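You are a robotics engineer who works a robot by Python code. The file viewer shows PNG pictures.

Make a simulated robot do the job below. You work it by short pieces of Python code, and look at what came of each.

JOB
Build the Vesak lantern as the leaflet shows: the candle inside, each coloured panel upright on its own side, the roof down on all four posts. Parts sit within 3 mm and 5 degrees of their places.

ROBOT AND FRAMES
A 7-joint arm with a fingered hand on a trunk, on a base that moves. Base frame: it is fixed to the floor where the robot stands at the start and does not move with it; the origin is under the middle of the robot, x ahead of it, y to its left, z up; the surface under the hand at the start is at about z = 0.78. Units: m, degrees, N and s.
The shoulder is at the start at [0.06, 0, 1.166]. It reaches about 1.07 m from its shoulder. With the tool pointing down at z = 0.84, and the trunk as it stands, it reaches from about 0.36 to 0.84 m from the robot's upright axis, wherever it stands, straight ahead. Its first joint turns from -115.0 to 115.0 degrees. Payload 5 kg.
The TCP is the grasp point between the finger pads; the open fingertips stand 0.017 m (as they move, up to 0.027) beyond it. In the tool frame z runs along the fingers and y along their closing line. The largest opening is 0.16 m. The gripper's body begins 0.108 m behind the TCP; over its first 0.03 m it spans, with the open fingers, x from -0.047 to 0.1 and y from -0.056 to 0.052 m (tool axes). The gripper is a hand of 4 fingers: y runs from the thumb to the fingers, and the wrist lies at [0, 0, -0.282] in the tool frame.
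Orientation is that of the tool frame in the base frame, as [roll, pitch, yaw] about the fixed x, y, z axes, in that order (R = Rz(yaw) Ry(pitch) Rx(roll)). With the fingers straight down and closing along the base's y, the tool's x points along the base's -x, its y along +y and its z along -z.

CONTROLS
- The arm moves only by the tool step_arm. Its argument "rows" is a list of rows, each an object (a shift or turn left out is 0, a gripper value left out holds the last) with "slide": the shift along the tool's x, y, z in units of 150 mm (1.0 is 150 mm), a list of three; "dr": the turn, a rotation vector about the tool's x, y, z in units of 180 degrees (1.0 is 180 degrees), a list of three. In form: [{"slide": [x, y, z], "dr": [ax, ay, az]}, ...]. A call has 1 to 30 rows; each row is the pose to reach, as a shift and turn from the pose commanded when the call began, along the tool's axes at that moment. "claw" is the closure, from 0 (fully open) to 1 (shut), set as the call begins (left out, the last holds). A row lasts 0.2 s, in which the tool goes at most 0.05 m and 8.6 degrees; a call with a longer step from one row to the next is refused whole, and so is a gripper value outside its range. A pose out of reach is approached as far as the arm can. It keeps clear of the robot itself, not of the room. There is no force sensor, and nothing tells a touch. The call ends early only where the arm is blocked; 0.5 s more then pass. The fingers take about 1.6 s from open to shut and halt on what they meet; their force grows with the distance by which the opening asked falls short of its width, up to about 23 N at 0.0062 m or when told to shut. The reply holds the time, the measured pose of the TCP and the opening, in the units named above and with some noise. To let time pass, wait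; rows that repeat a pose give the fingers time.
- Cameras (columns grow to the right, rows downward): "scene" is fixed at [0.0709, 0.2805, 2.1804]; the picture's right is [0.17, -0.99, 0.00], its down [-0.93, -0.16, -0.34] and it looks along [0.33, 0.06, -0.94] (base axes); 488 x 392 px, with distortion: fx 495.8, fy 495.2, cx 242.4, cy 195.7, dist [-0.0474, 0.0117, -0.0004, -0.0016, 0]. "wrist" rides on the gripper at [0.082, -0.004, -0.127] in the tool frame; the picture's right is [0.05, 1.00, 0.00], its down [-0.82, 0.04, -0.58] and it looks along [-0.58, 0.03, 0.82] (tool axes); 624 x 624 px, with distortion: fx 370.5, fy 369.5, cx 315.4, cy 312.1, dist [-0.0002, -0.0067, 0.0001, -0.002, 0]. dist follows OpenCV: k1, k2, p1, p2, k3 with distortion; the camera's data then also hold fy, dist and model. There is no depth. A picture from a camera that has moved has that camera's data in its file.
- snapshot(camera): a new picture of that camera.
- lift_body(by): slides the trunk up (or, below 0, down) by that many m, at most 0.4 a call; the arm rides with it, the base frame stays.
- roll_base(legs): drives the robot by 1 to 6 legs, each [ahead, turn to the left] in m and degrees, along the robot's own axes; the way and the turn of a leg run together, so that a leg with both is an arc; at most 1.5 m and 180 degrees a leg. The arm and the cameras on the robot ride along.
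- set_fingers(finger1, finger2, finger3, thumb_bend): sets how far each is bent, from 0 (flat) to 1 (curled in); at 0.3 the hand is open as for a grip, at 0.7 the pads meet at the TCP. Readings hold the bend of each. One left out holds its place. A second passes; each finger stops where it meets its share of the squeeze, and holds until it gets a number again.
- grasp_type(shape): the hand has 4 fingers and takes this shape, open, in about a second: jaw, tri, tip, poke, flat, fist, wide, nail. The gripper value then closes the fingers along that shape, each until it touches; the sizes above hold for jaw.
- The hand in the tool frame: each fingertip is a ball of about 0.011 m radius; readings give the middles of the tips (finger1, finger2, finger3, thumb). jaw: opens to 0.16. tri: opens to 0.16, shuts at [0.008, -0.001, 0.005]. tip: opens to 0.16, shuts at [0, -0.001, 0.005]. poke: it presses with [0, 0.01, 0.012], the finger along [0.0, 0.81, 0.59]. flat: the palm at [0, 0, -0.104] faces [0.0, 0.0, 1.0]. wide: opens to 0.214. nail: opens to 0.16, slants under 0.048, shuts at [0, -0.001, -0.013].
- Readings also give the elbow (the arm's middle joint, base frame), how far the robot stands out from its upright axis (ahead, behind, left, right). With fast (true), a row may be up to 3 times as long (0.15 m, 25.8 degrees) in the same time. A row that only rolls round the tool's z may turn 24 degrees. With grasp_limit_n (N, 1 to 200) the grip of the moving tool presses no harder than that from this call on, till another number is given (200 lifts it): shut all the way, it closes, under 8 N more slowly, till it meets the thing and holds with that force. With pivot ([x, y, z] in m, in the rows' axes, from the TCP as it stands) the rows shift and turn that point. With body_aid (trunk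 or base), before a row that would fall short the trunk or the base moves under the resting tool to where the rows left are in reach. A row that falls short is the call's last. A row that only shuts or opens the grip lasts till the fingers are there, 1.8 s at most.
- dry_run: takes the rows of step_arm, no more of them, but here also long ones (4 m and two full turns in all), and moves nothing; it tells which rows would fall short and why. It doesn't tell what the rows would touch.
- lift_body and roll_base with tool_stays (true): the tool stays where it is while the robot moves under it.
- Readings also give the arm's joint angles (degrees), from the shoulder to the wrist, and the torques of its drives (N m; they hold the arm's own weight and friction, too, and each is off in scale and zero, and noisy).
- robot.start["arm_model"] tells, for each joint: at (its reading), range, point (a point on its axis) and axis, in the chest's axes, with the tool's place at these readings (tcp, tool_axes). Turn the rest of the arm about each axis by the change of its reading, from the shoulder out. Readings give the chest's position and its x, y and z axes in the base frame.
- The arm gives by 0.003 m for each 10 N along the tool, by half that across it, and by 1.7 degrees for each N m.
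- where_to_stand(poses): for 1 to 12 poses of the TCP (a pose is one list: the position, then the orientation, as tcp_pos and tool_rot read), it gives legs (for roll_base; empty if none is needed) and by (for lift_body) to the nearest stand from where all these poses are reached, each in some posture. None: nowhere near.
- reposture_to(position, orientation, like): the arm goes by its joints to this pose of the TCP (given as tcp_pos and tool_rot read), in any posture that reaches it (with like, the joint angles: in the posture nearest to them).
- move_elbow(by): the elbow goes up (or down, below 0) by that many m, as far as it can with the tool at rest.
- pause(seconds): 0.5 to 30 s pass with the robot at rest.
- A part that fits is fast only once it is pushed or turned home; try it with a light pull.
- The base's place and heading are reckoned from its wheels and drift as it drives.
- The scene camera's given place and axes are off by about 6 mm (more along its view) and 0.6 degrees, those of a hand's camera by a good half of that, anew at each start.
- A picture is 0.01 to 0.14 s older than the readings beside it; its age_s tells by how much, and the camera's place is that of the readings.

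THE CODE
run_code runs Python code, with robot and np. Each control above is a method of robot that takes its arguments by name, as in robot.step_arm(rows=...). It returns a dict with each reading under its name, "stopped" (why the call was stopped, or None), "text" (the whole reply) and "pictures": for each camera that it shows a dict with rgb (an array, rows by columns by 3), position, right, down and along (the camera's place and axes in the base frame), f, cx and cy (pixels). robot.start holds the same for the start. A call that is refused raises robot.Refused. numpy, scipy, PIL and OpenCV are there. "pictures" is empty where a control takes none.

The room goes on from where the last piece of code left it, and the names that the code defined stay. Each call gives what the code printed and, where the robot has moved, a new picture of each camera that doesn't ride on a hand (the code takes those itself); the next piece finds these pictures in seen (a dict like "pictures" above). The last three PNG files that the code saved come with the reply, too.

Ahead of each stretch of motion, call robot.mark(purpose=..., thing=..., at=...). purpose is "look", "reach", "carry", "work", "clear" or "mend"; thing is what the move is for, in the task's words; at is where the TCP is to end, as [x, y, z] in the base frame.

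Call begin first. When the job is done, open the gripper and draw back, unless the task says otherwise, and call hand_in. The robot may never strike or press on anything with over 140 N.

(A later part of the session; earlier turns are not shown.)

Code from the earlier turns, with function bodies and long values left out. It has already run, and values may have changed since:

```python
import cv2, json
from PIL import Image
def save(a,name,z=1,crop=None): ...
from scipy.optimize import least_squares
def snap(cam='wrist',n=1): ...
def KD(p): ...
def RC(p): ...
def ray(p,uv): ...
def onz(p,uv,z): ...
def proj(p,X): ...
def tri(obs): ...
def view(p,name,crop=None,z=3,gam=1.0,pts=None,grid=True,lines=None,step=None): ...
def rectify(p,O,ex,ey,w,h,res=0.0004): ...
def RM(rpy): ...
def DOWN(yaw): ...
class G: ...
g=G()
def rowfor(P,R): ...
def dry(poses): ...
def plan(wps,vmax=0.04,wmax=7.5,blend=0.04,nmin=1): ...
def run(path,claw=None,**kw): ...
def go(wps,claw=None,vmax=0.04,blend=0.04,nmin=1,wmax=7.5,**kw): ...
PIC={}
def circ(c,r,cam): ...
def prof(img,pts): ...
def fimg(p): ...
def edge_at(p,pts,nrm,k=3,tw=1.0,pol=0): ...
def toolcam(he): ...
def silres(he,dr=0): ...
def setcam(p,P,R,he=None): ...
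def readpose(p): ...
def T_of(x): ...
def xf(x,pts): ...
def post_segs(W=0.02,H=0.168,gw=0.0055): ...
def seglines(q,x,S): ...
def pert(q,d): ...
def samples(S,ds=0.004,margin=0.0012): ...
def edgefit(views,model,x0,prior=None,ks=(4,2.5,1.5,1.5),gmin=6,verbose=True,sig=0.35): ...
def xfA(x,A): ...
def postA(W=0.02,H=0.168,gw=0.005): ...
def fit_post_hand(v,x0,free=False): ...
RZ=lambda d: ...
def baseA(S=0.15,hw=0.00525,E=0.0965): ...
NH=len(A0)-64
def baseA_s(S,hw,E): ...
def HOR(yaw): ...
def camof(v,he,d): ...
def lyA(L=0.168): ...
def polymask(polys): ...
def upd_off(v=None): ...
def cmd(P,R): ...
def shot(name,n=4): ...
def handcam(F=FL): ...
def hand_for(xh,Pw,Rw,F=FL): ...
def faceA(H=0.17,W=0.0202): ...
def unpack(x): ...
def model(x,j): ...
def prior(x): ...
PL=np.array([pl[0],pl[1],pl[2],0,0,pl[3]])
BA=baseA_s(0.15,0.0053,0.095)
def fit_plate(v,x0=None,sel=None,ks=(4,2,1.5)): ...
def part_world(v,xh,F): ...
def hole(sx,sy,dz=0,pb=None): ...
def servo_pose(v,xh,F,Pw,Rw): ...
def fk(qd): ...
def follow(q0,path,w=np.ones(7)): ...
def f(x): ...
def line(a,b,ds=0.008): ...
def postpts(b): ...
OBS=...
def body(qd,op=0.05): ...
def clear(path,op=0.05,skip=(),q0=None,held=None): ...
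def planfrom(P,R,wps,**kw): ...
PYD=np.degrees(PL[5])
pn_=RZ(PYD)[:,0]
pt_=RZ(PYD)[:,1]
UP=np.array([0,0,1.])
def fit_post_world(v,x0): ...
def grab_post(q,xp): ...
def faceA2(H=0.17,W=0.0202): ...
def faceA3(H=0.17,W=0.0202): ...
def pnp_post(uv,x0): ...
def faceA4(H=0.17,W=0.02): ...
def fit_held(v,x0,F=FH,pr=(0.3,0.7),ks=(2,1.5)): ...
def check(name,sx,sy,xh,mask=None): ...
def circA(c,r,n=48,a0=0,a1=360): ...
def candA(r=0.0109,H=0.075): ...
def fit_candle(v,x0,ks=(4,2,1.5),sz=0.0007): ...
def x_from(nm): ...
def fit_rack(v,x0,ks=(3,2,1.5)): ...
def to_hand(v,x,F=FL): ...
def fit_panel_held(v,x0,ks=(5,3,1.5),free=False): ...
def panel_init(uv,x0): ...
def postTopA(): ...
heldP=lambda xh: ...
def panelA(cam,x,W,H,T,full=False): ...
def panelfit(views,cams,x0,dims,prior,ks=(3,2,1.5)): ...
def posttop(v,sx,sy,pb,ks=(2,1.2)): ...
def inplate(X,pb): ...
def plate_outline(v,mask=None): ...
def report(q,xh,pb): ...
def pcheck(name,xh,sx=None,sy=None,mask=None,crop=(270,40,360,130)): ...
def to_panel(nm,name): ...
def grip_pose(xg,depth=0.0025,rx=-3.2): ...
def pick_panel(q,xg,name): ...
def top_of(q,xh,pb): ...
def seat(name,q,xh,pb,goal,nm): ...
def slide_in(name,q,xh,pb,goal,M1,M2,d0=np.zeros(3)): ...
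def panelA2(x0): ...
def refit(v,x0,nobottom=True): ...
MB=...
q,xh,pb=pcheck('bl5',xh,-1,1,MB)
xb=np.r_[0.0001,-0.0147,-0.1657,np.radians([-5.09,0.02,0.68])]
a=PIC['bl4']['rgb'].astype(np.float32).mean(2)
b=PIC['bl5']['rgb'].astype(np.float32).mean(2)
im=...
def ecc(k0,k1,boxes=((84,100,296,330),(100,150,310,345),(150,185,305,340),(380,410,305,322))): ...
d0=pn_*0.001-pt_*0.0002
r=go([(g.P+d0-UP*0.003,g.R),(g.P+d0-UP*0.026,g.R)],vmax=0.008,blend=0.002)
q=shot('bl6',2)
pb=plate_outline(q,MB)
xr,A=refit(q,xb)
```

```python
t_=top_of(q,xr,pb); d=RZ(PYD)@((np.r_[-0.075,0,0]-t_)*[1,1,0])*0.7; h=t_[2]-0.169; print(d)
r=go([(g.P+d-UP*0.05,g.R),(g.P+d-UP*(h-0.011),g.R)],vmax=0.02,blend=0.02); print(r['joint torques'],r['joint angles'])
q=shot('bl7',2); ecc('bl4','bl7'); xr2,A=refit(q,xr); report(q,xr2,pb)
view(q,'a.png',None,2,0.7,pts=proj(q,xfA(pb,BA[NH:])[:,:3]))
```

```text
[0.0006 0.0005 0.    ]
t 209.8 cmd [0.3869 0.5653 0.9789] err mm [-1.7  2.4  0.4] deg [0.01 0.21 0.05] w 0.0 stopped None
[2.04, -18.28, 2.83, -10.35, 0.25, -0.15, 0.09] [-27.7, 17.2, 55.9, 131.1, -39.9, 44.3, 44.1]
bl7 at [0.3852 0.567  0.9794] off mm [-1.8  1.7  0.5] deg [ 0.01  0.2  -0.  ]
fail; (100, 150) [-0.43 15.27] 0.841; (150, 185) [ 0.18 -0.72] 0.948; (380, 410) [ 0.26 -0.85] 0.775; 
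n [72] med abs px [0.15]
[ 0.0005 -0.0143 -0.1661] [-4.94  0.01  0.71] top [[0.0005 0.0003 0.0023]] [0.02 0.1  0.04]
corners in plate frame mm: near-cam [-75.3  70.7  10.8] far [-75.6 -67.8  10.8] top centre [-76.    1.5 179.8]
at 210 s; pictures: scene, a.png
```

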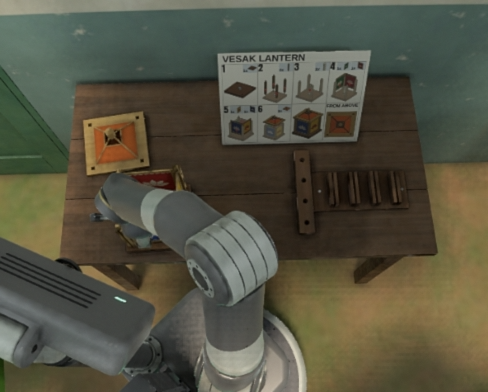

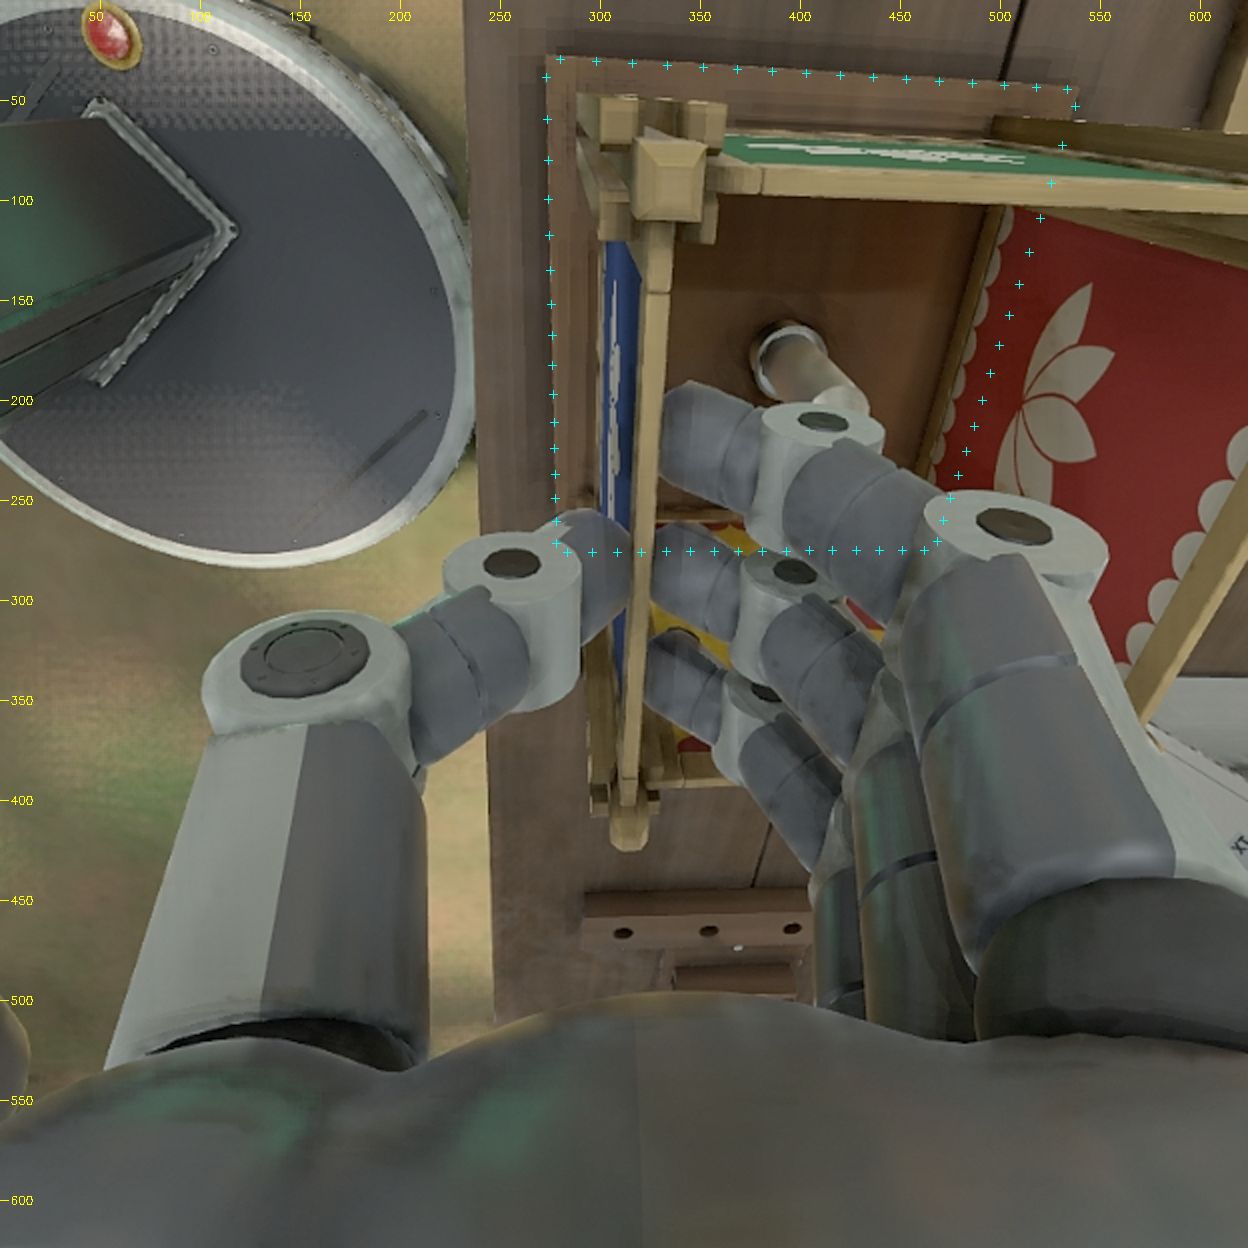

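```python
MB2=polymask([[(282,42),(500,52),(624,50),(624,624),(0,624),(0,300),(270,245),(285,245)]])
pb=plate_outline(q,MB2); print('plate',((pb[:3]-PL[:3])*1000).round(1),np.degrees(pb[5])); report(q,xr2,pb)
q=seat('bl8',q,xr2,pb,[-0.075,0],'blue')
pb=plate_outline(q,MB2); print('plate',((pb[:3]-PL[:3])*1000).round(1),np.degrees(pb[5])); xs,A=refit(q,xr2); report(q,xs,pb)
```

```text
n [29] med abs px [0.09]
plate [ 0.6 -0.2 -0. ] 13.777620164471395
corners in plate frame mm: near-cam [-75.2  69.7  10.7] far [-75.5 -68.8  10.7] top centre [-75.8   0.5 179.7]
t 210.9 cmd [0.3875 0.5651 0.9657] err mm [-1.4  3.6  1.4] deg [-0.08  0.19  0.05] w 0.0 stopped None
[1.01, -19.5, 2.72, -10.64, 0.14, -0.17, 0.22]
t 212.3 cmd [0.3875 0.5651 0.9657] err mm [-1.4  3.6  1.5] deg [0.01 0.21 0.05] w 0.0183 stopped None
bl8 at [0.3866 0.5684 0.9671] off mm [-0.9  3.3  1.4] deg [0.04 0.18 0.08]
n [29] med abs px [0.08]
plate [ 0.5  0.9 -0. ] 13.865501712984324
n [64] med abs px [0.21]
[-0.0018 -0.0146 -0.1652] [-4.99  0.86  0.91] top [[0.0008 0.0001 0.0031]] [0.03 0.14 0.04]
corners in plate frame mm: near-cam [-74.2  72.2   0.3] far [-73.9 -66.3  -1.8] top centre [-74.5   0.4 168.2]
at 212 s; pictures: scene, a.png
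```

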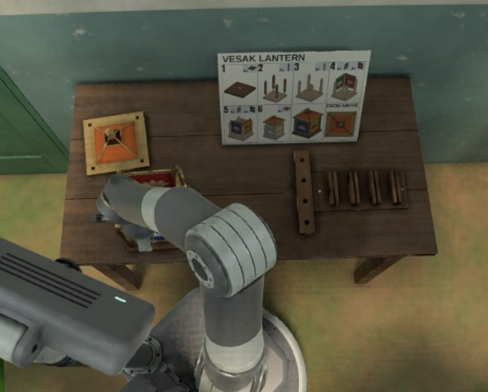

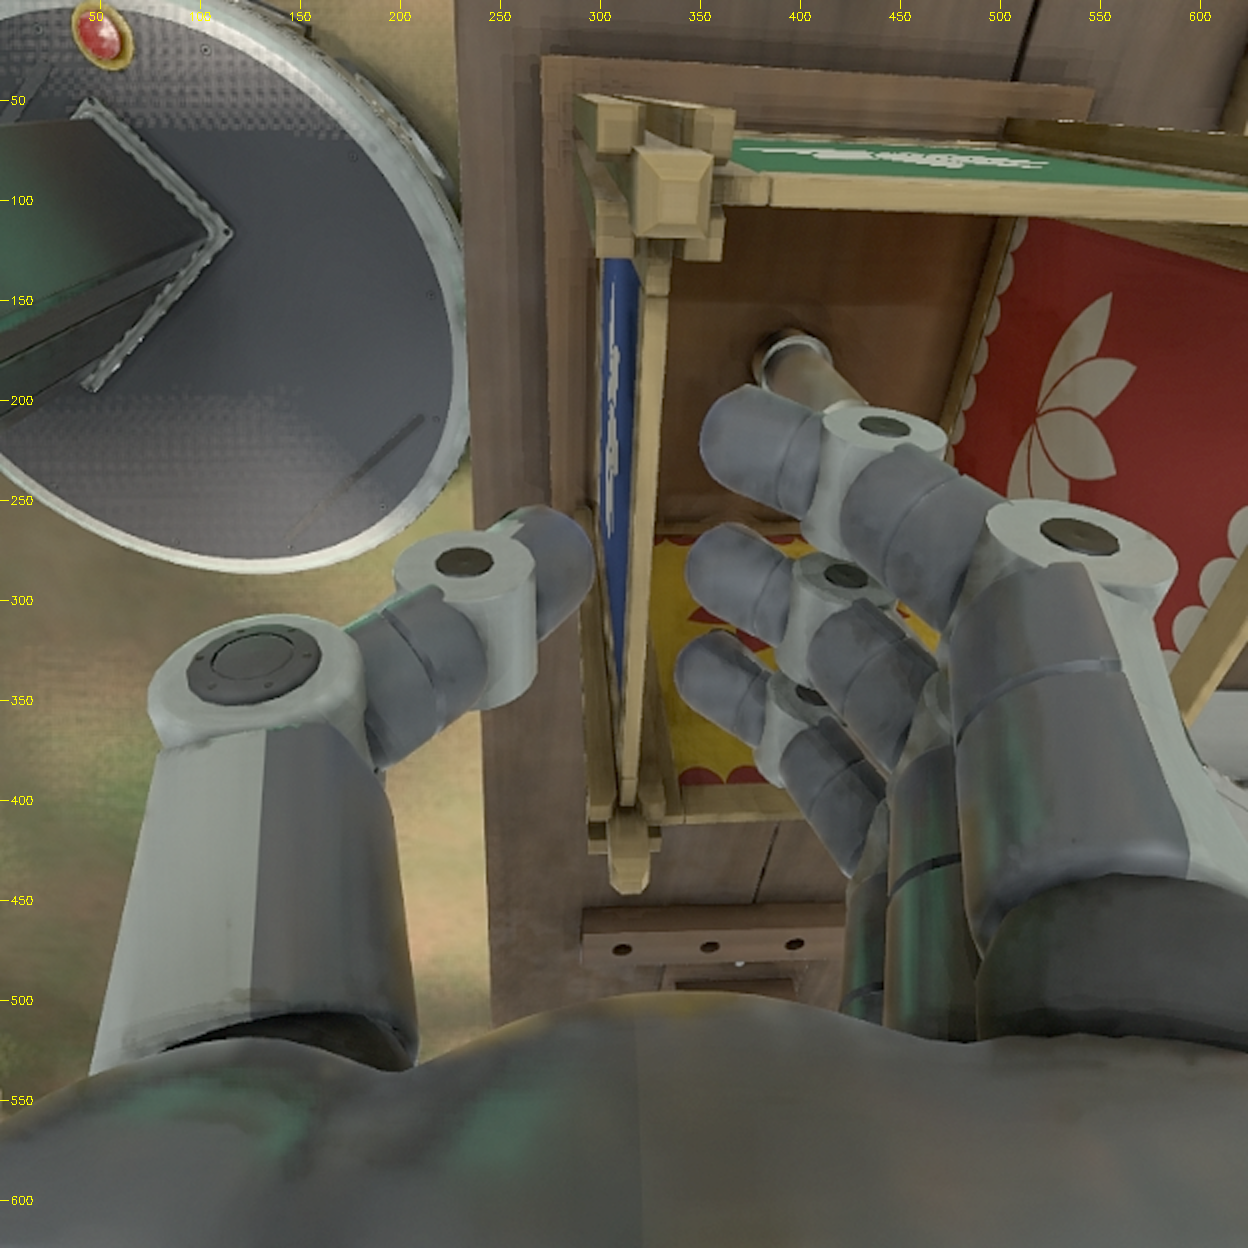

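```python
OBS['blueL']=np.vstack([line(hole(-1,-0.9,z),hole(-1,0.9,z),0.008) for z in np.linspace(0,0.17,11)])
C0=np.array([0.672,0.772,0.84])
out=[]
for k,p in PIC.items():
    if p['rgb'].shape[0]!=624: continue
    uv=proj(p,C0)[0]; dist=np.linalg.norm(C0-p['position']); front=(C0-p['position'])@RC(p)[:,2]
    if front>0 and 0<uv[0]<624 and 0<uv[1]<500: out.append(k); print(k,uv.round(0),round(dist,2),p['position'].round(2),'Pt' in p)
tiles=[]
for k in out:
    p=PIC[k]; uv=proj(p,C0)[0]; dist=np.linalg.norm(C0-p['position']); s=int(370*0.16/dist)
    M=np.array([[150/s,0,150-uv[0]*150/s],[0,150/s,150-uv[1]*150/s]]); t=cv2.warpAffine(p['rgb'],M,(300,300),flags=cv2.INTER_CUBIC); t=((t/255.)**0.7*255).astype(np.uint8); cv2.putText(t,k,(5,20),0,.6,(255,255,0),2); tiles.append(t)
while len(tiles)%5: tiles.append(np.zeros((300,300,3),np.uint8))
Image.fromarray(np.vstack([np.hstack(tiles[i:i+5]) for i in range(0,len(tiles),5)])).save('a.png')
S=snap('scene',6); view(S,'b.png',(70,100,170,190),10,0.8)
```

```text
b1 [433. 392.] 0.53 [0.37 0.49 1.17] True
f1 [533. 191.] 0.36 [0.41 0.6  1.03] True
f5 [ 33. 461.] 0.36 [0.42 0.59 1.01] True
i1 [550. 333.] 0.32 [0.54 0.53 1.  ] True
i2 [548. 333.] 0.32 [0.54 0.53 1.  ] True
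i3 [563. 325.] 0.31 [0.54 0.53 0.99] True
i4 [578. 301.] 0.3 [0.54 0.53 0.97] True
k1 [591. 262.] 0.52 [0.42 0.36 1.01] True
k2 [602. 242.] 0.51 [0.42 0.36 0.99] True
l1 [465. 267.] 0.44 [0.57 0.39 1.03] True
l2 [470. 244.] 0.43 [0.57 0.39 1.  ] True
c6 [440. 486.] 0.41 [0.38 0.55 1.03] True
c8 [410. 376.] 0.5 [0.38 0.56 1.18] True
g4 [336. 314.] 0.57 [0.36 0.62 1.3 ] True
g5 [335. 323.] 0.56 [0.36 0.63 1.28] True
g6 [337. 332.] 0.54 [0.36 0.63 1.25] True
g7 [349. 407.] 0.44 [0.36 0.62 1.11] True
g8 [349. 415.] 0.43 [0.36 0.62 1.1 ] True
g9 [348. 415.] 0.43 [0.36 0.62 1.1 ] True
r3 [488.   2.] 0.5 [0.5  0.68 1.3 ] True
y3 [428. 317.] 0.61 [0.4  0.48 1.3 ] True
y4 [418. 313.] 0.61 [0.4  0.47 1.3 ] True
y5a [427. 332.] 0.58 [0.4  0.47 1.25] True
y7 [425. 343.] 0.57 [0.4  0.47 1.24] True
y8 [440. 365.] 0.54 [0.4  0.47 1.19] True
y8b [464. 411.] 0.49 [0.4  0.47 1.11] True
y9 [468. 419.] 0.48 [0.4  0.47 1.1 ] True
bl4 [616.   6.] 0.57 [0.35 0.64 1.3 ] True
at 212 s; pictures: a.png, b.png
```

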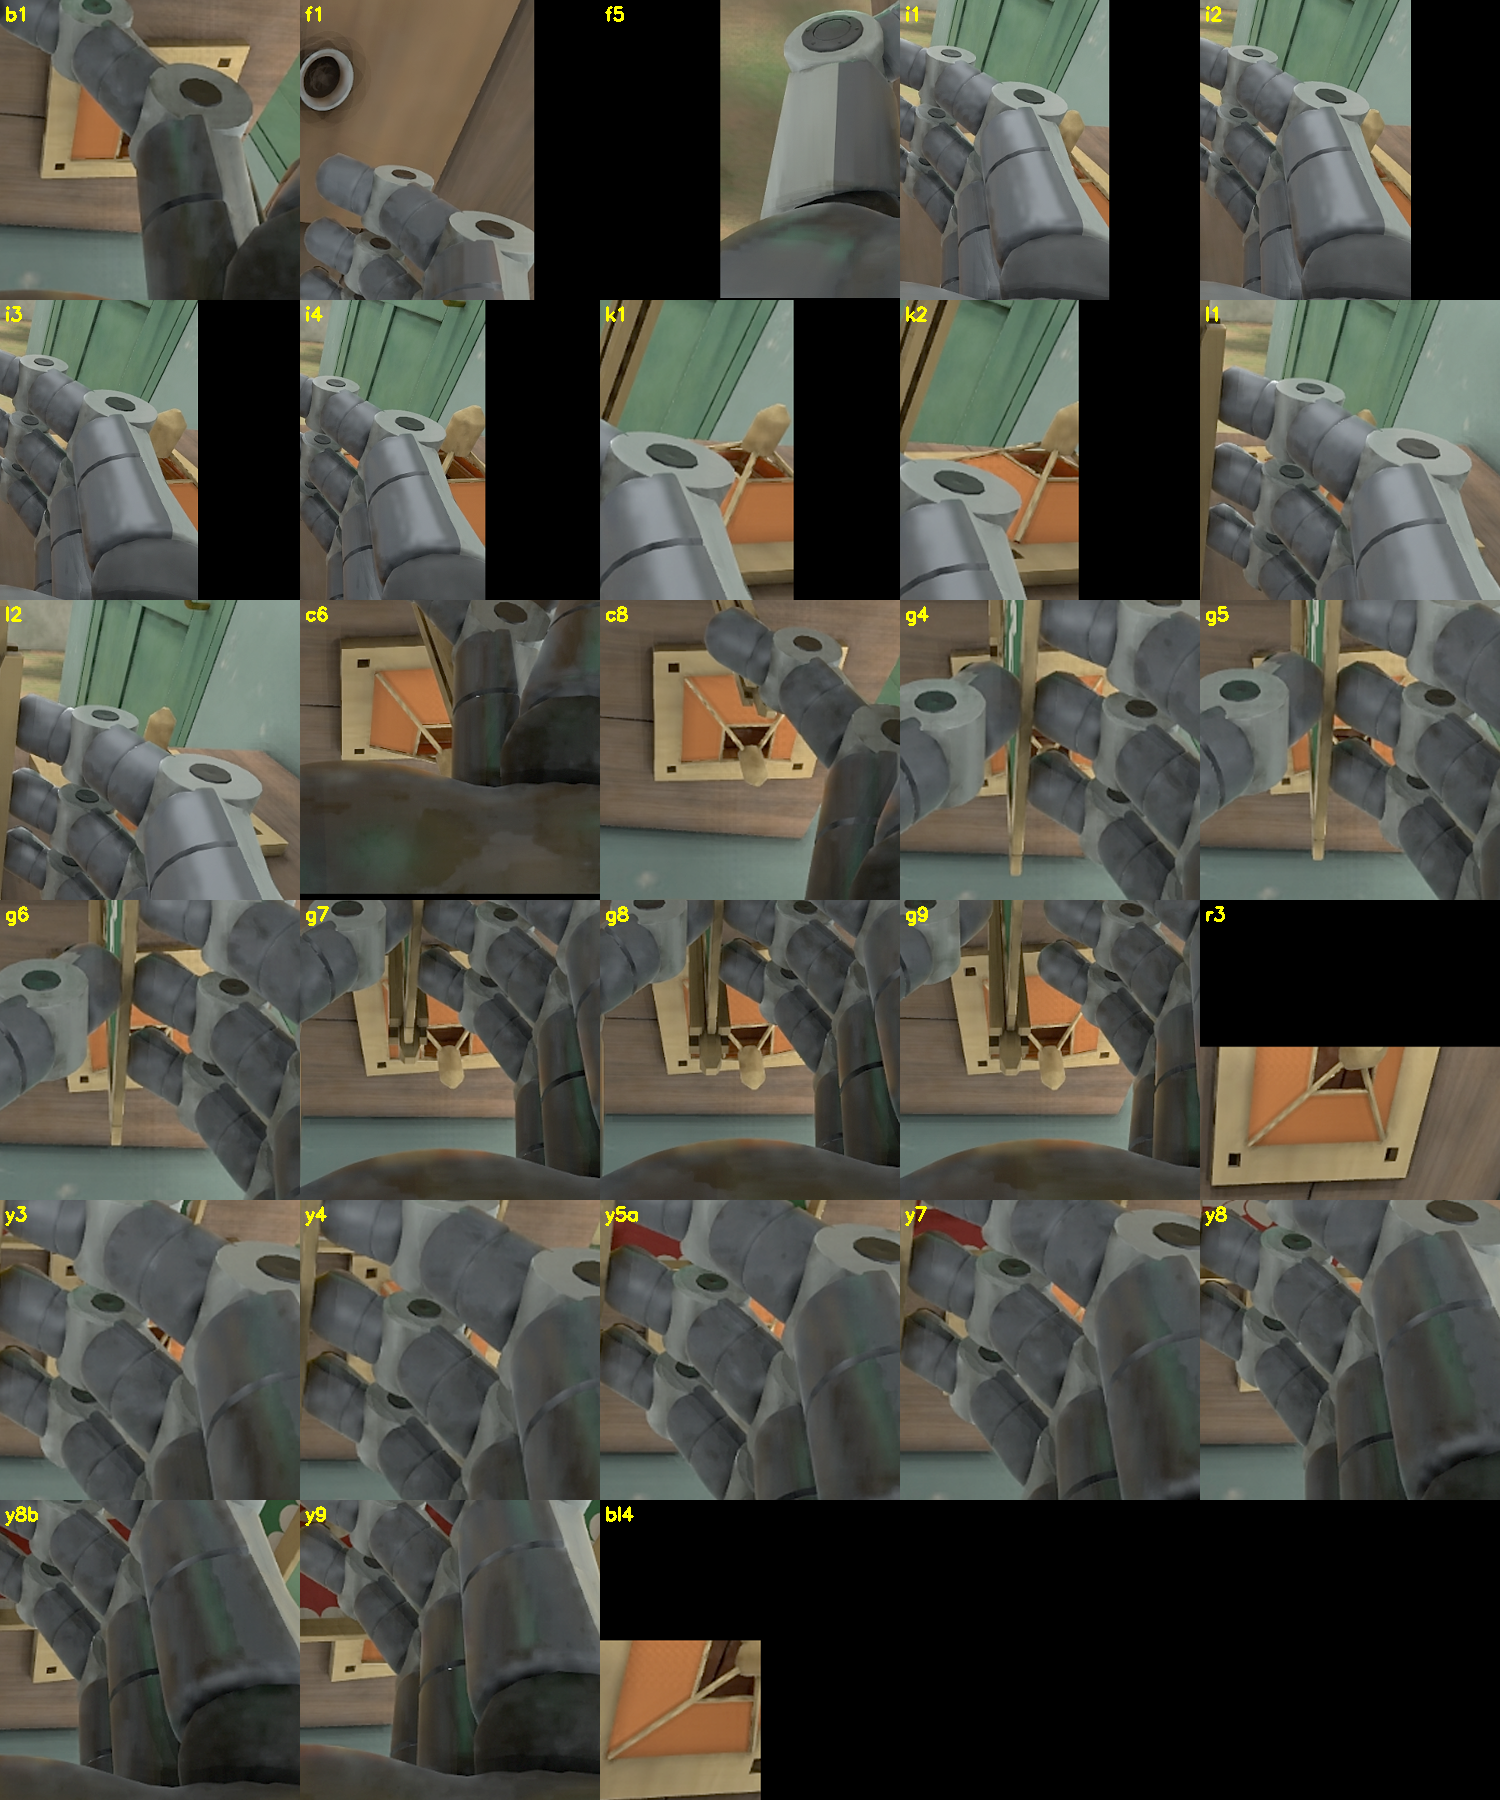

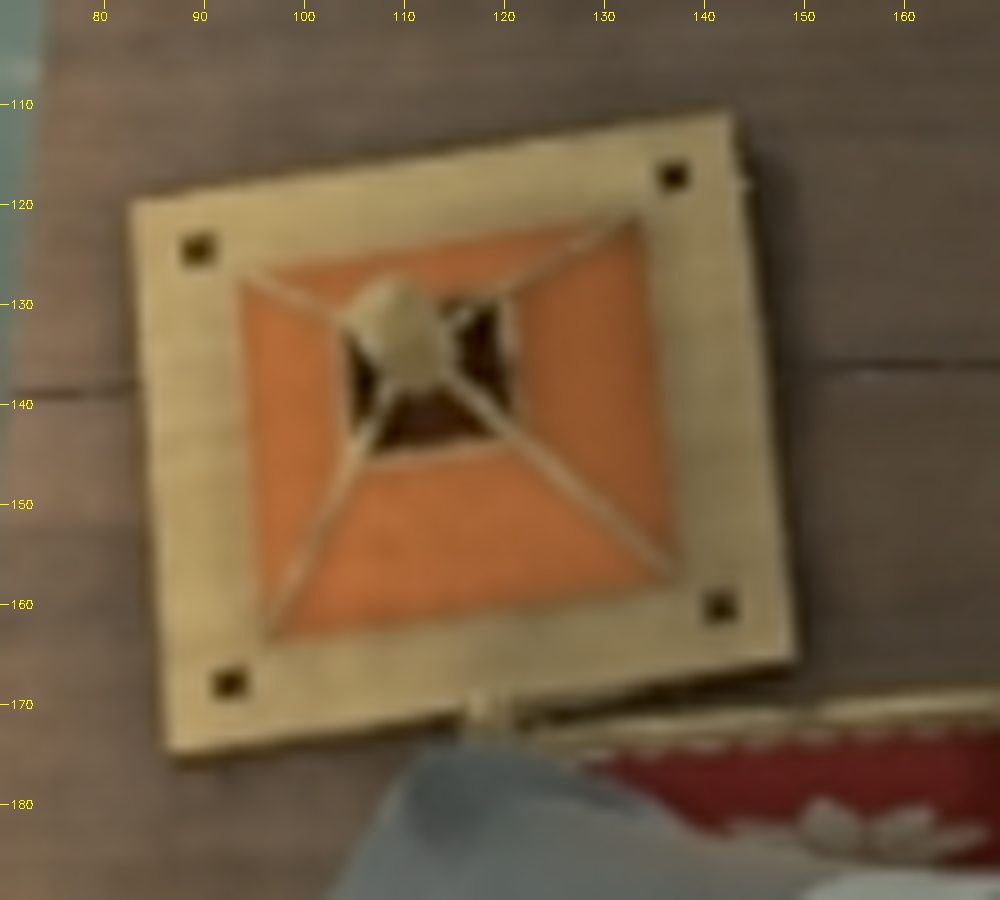

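```python
view(PIC['c8'],'a.png',(330,310,480,440),8,0.7)
view(PIC['k1'],'b.png',(540,190,624,400),6,0.7)
view(PIC['g9'],'c.png',(270,330,430,480),7,0.7)
```

```text
at 212 s; pictures: a.png, b.png, c.png
```

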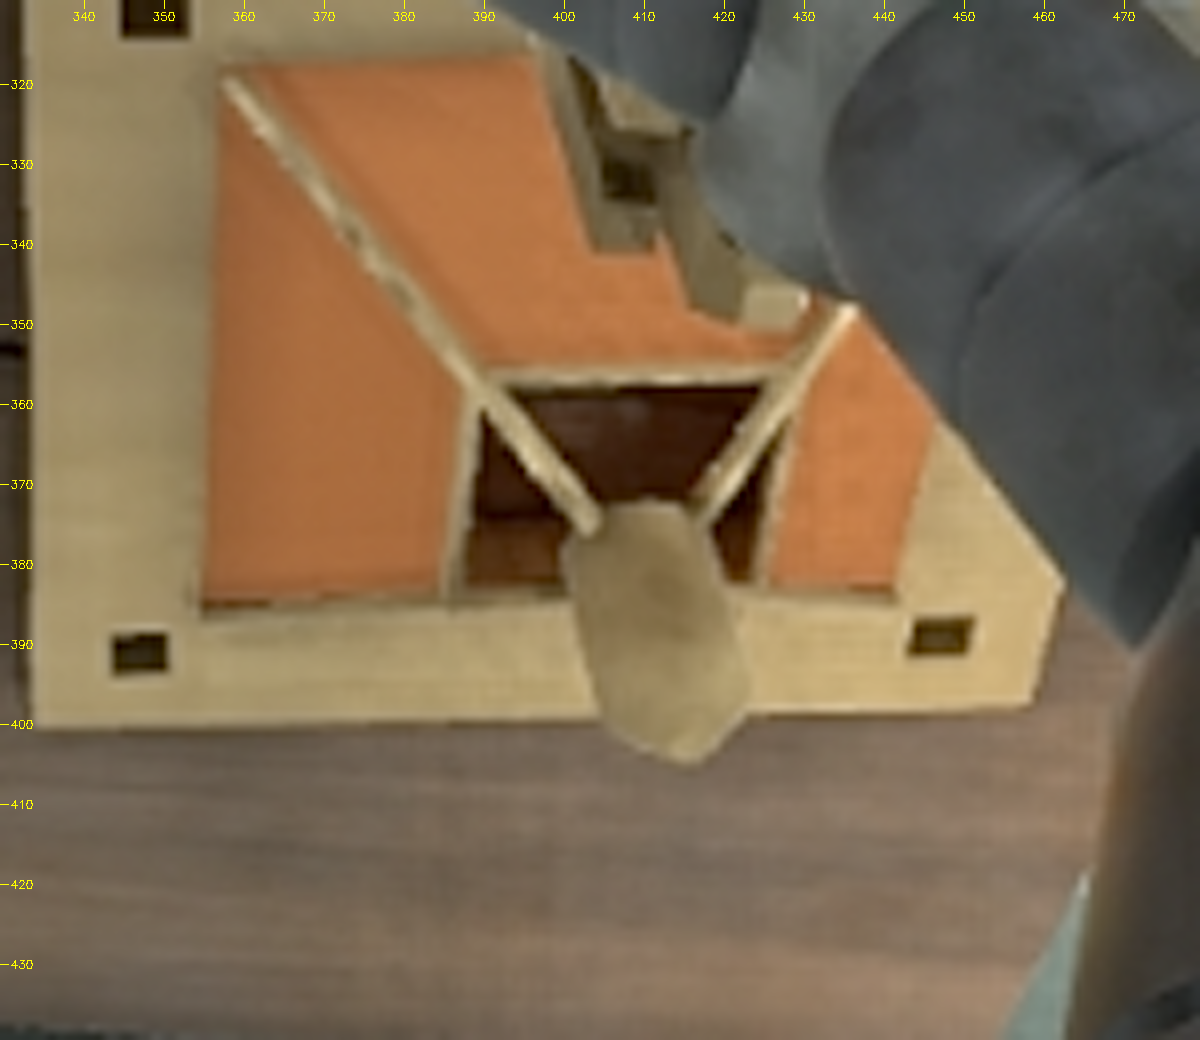

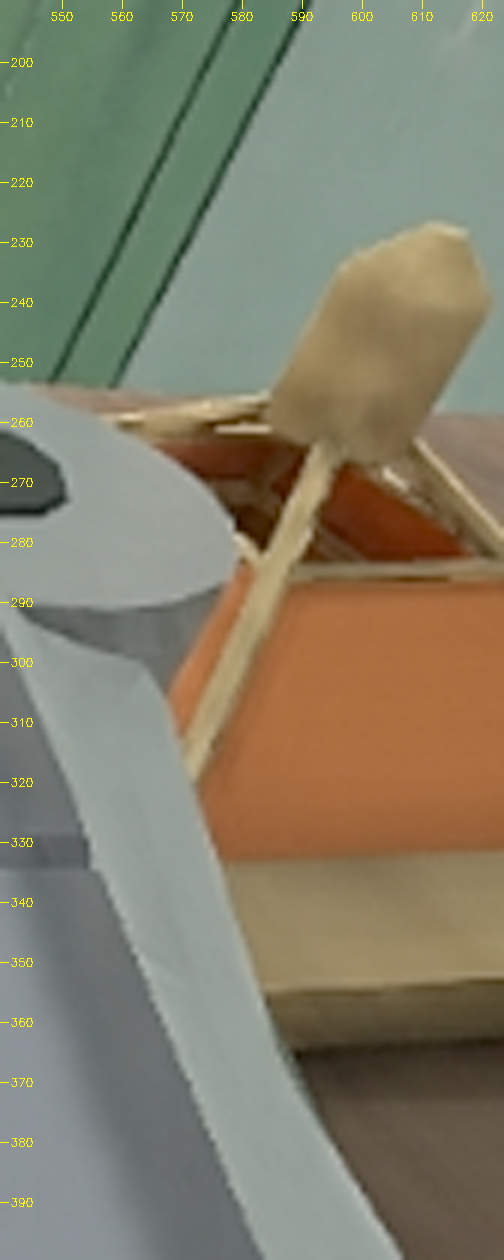

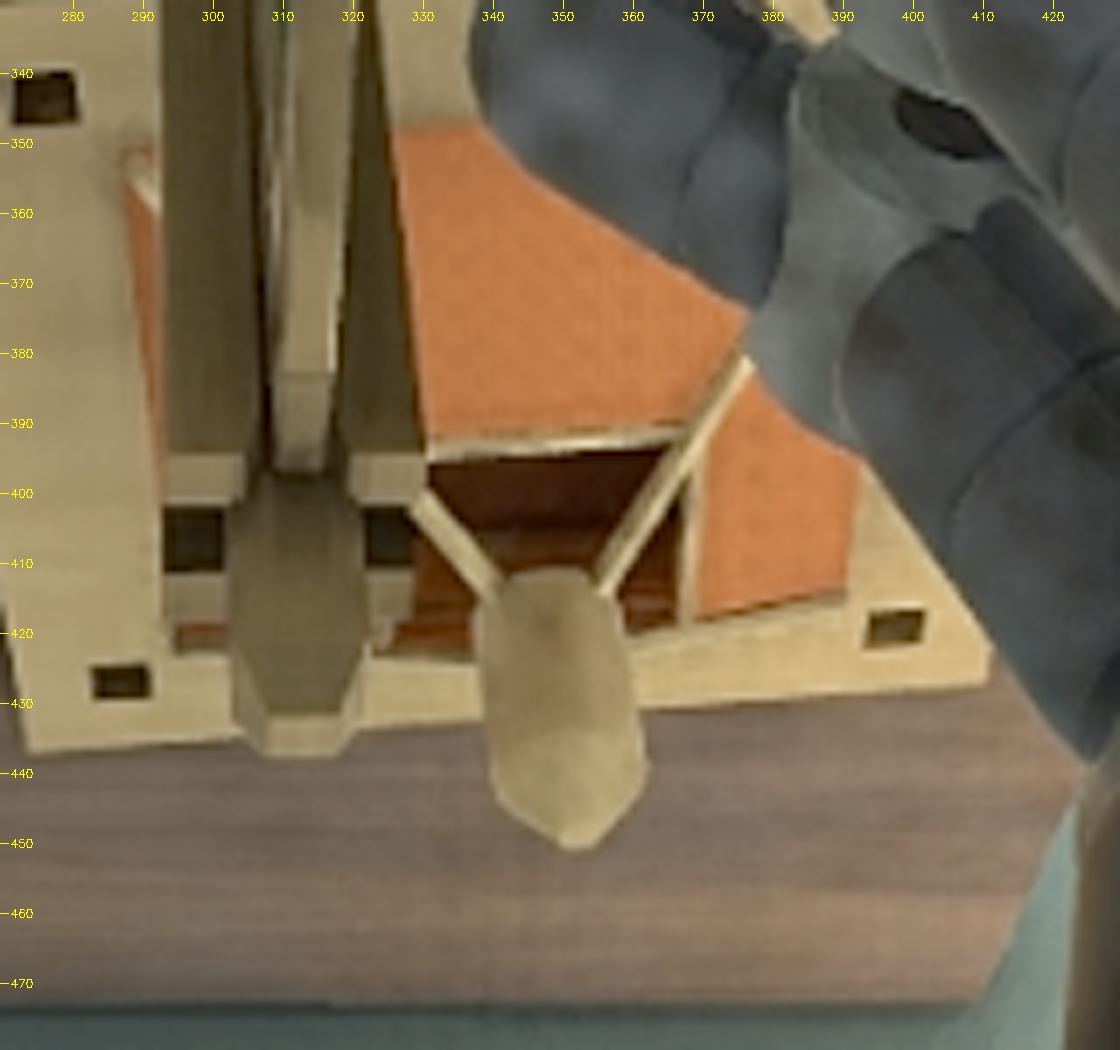

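```python
view(PIC['i4'],'a.png',(550,220,624,360),8,0.7)
view(PIC['r3'],'b.png',(390,0,580,130),6,0.7)
view(PIC['c6'],'c.png',(320,370,470,530),7,0.7)
```

```text
at 212 s; pictures: a.png, b.png, c.png
```

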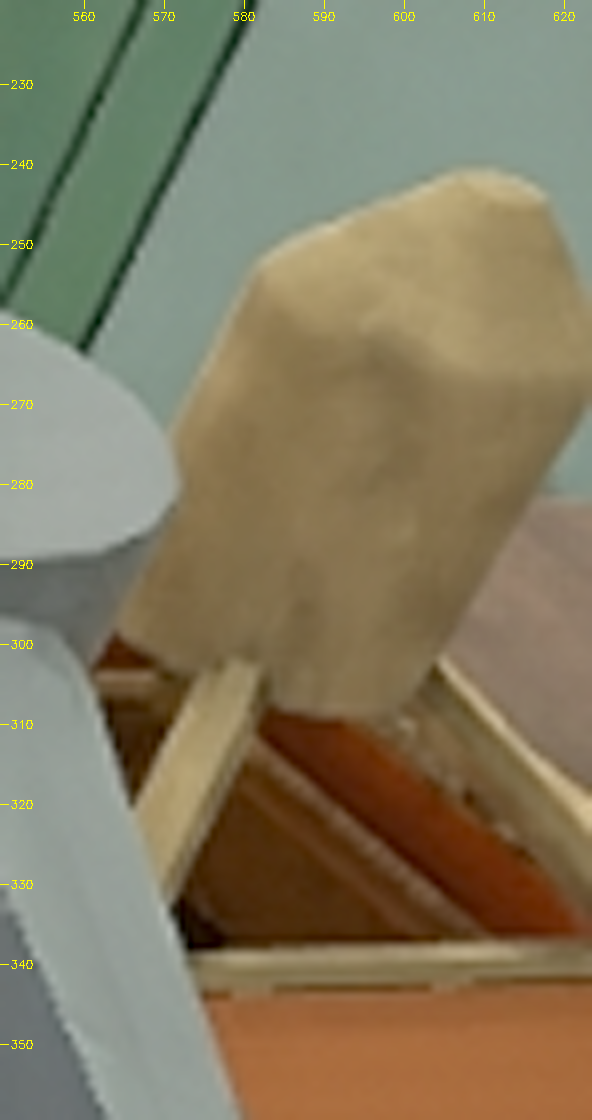

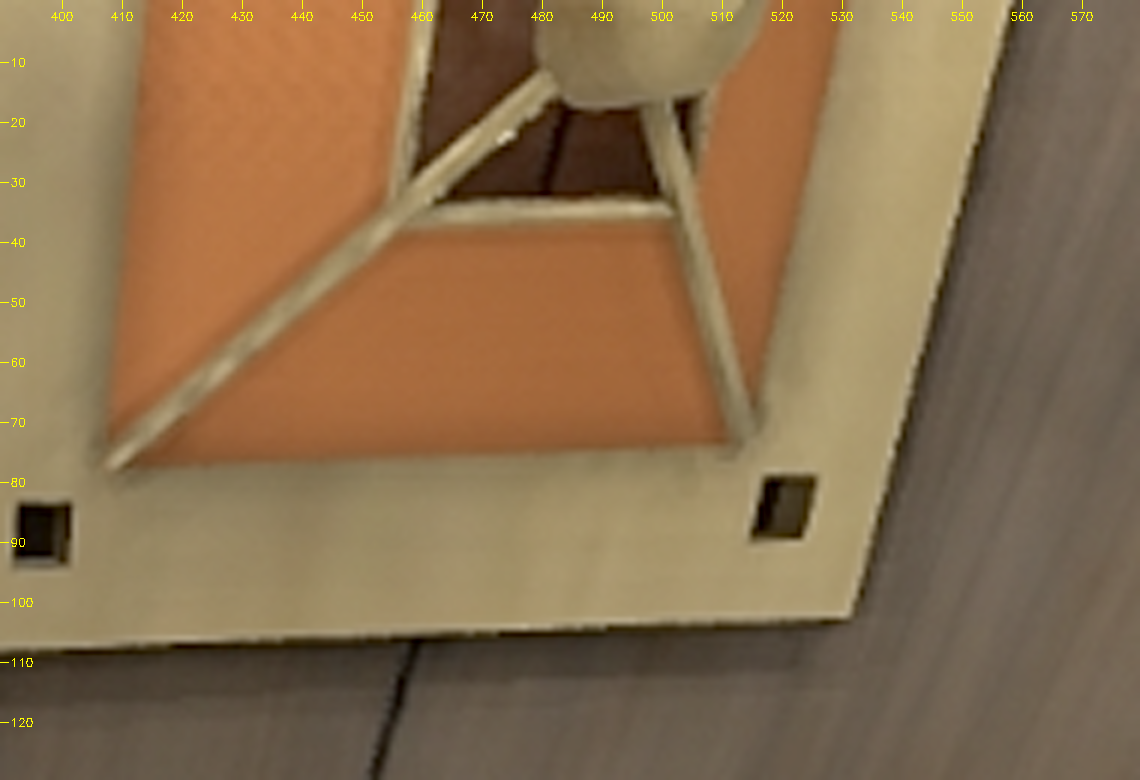

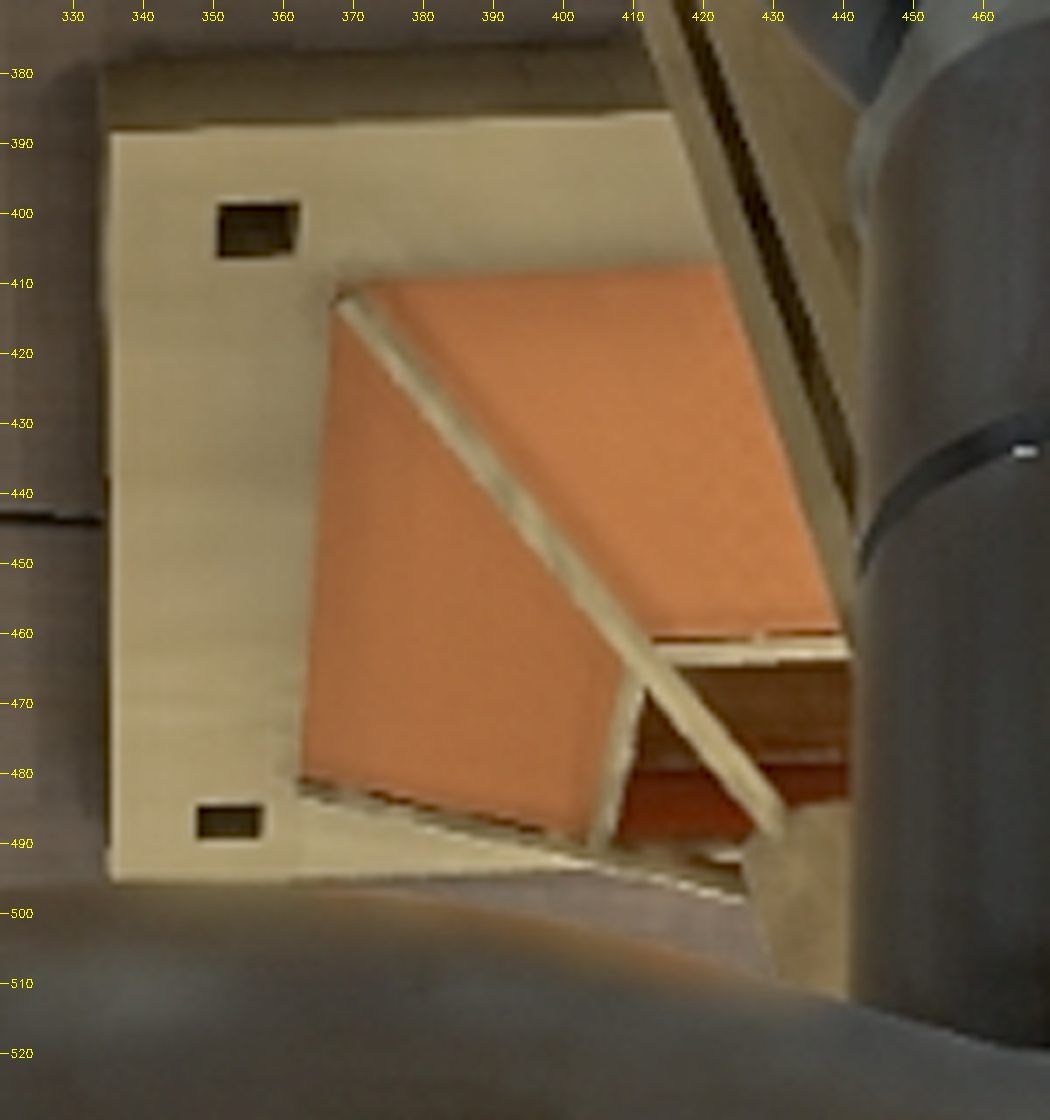

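```python
H=0.075; E=0.095
obs=[('c8',(347,391),(H,-H)),('c8',(447,389),(H,H)),('g9',(276,343.5),(-H,-H)),('g9',(287,427),(H,-H)),('g9',(397.5,419),(H,H)),('r3',(396.8,88.5),(-H,-H)),('r3',(520.5,84.3),(H,-H)),('c6',(356.5,402.3),(-H,-H)),('c6',(352.3,487),(H,-H))]
cor=[('c8',(333.3,400.3),(1,-1)),('c8',(458.2,397.8),(1,1)),('g9',(273.7,437),(1,-1)),('g9',(410.5,427.3),(1,1)),('r3',(531.7,102.6),(1,-1)),('c6',(335.3,388.4),(-1,-1)),('c6',(335.2,495.5),(1,-1))]
def res(x):
    X=np.r_[x[:3],0,0,x[3]]
    return np.concatenate([proj(PIC[k],xf(X,[a*x[5]/H,b*x[5]/H,0]))[0]-uv for k,uv,(a,b) in obs]+[proj(PIC[k],xf(X,[a*x[4],b*x[4],0]))[0]-uv for k,uv,(a,b) in cor])
o=least_squares(res,[0.672,0.772,0.792,np.radians(19),0.095,0.075],x_scale=1e-3); print(o.x,np.degrees(o.x[3]),res(o.x).round(1))
RF=np.r_[o.x[:3],0,0,o.x[3]]
print('tip',tri([(PIC['c8'],(415.5,402.5)),(PIC['g9'],(351.7,448.5)),(PIC['k1'],(613.3,228.3)),(PIC['i4'],(611.5,243))]))
def knobpts(c,r,z0,z1,z2,r2,n=8,ph=0):
    a=np.radians(np.arange(n)*360/n+ph)+RF[5]; ring=lambda r_,z:np.c_[c[0]+r_*np.cos(a),c[1]+r_*np.sin(a),np.full(n,z)]
    return ring(r,z0),ring(r,z1),ring(r2,z2)
for k,nm,crop,z in (('i4','a.png',(550,220,624,330),10),('g9','b.png',(320,395,385,460),14),('k1','c.png',(570,215,624,280),14)):
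    K_=np.vstack(knobpts(RF,0.012,0.842,0.872,0.882,0.004,8,22.5)); view(PIC[k],nm,crop,z,0.7,pts=proj(PIC[k],K_))
```

```text
[0.6752 0.7719 0.7932 0.3322 0.0952 0.0748] 19.034432197932688 [ 0.1  0.5 -0.1  0.1 -0.5  0.6  0.1  0.2 -0.1  0.4  0.4  1.2 -0.2  0.6
  0.7 -0.7  1.  -1.3  0.5  0.5 -0.2  0.1 -0.1  0.3  0.1  0.2  0.   0.8
  0.3 -0.6  1.  -0.1]
tip (array([0.6736, 0.771 , 0.8816]), [array([-0.2136, -0.1621]), array([0.2009, 0.1002]), array([-0.7654, -0.4985]), array([1.4494, 0.7514])])
at 212 s; pictures: a.png, b.png, c.png
```

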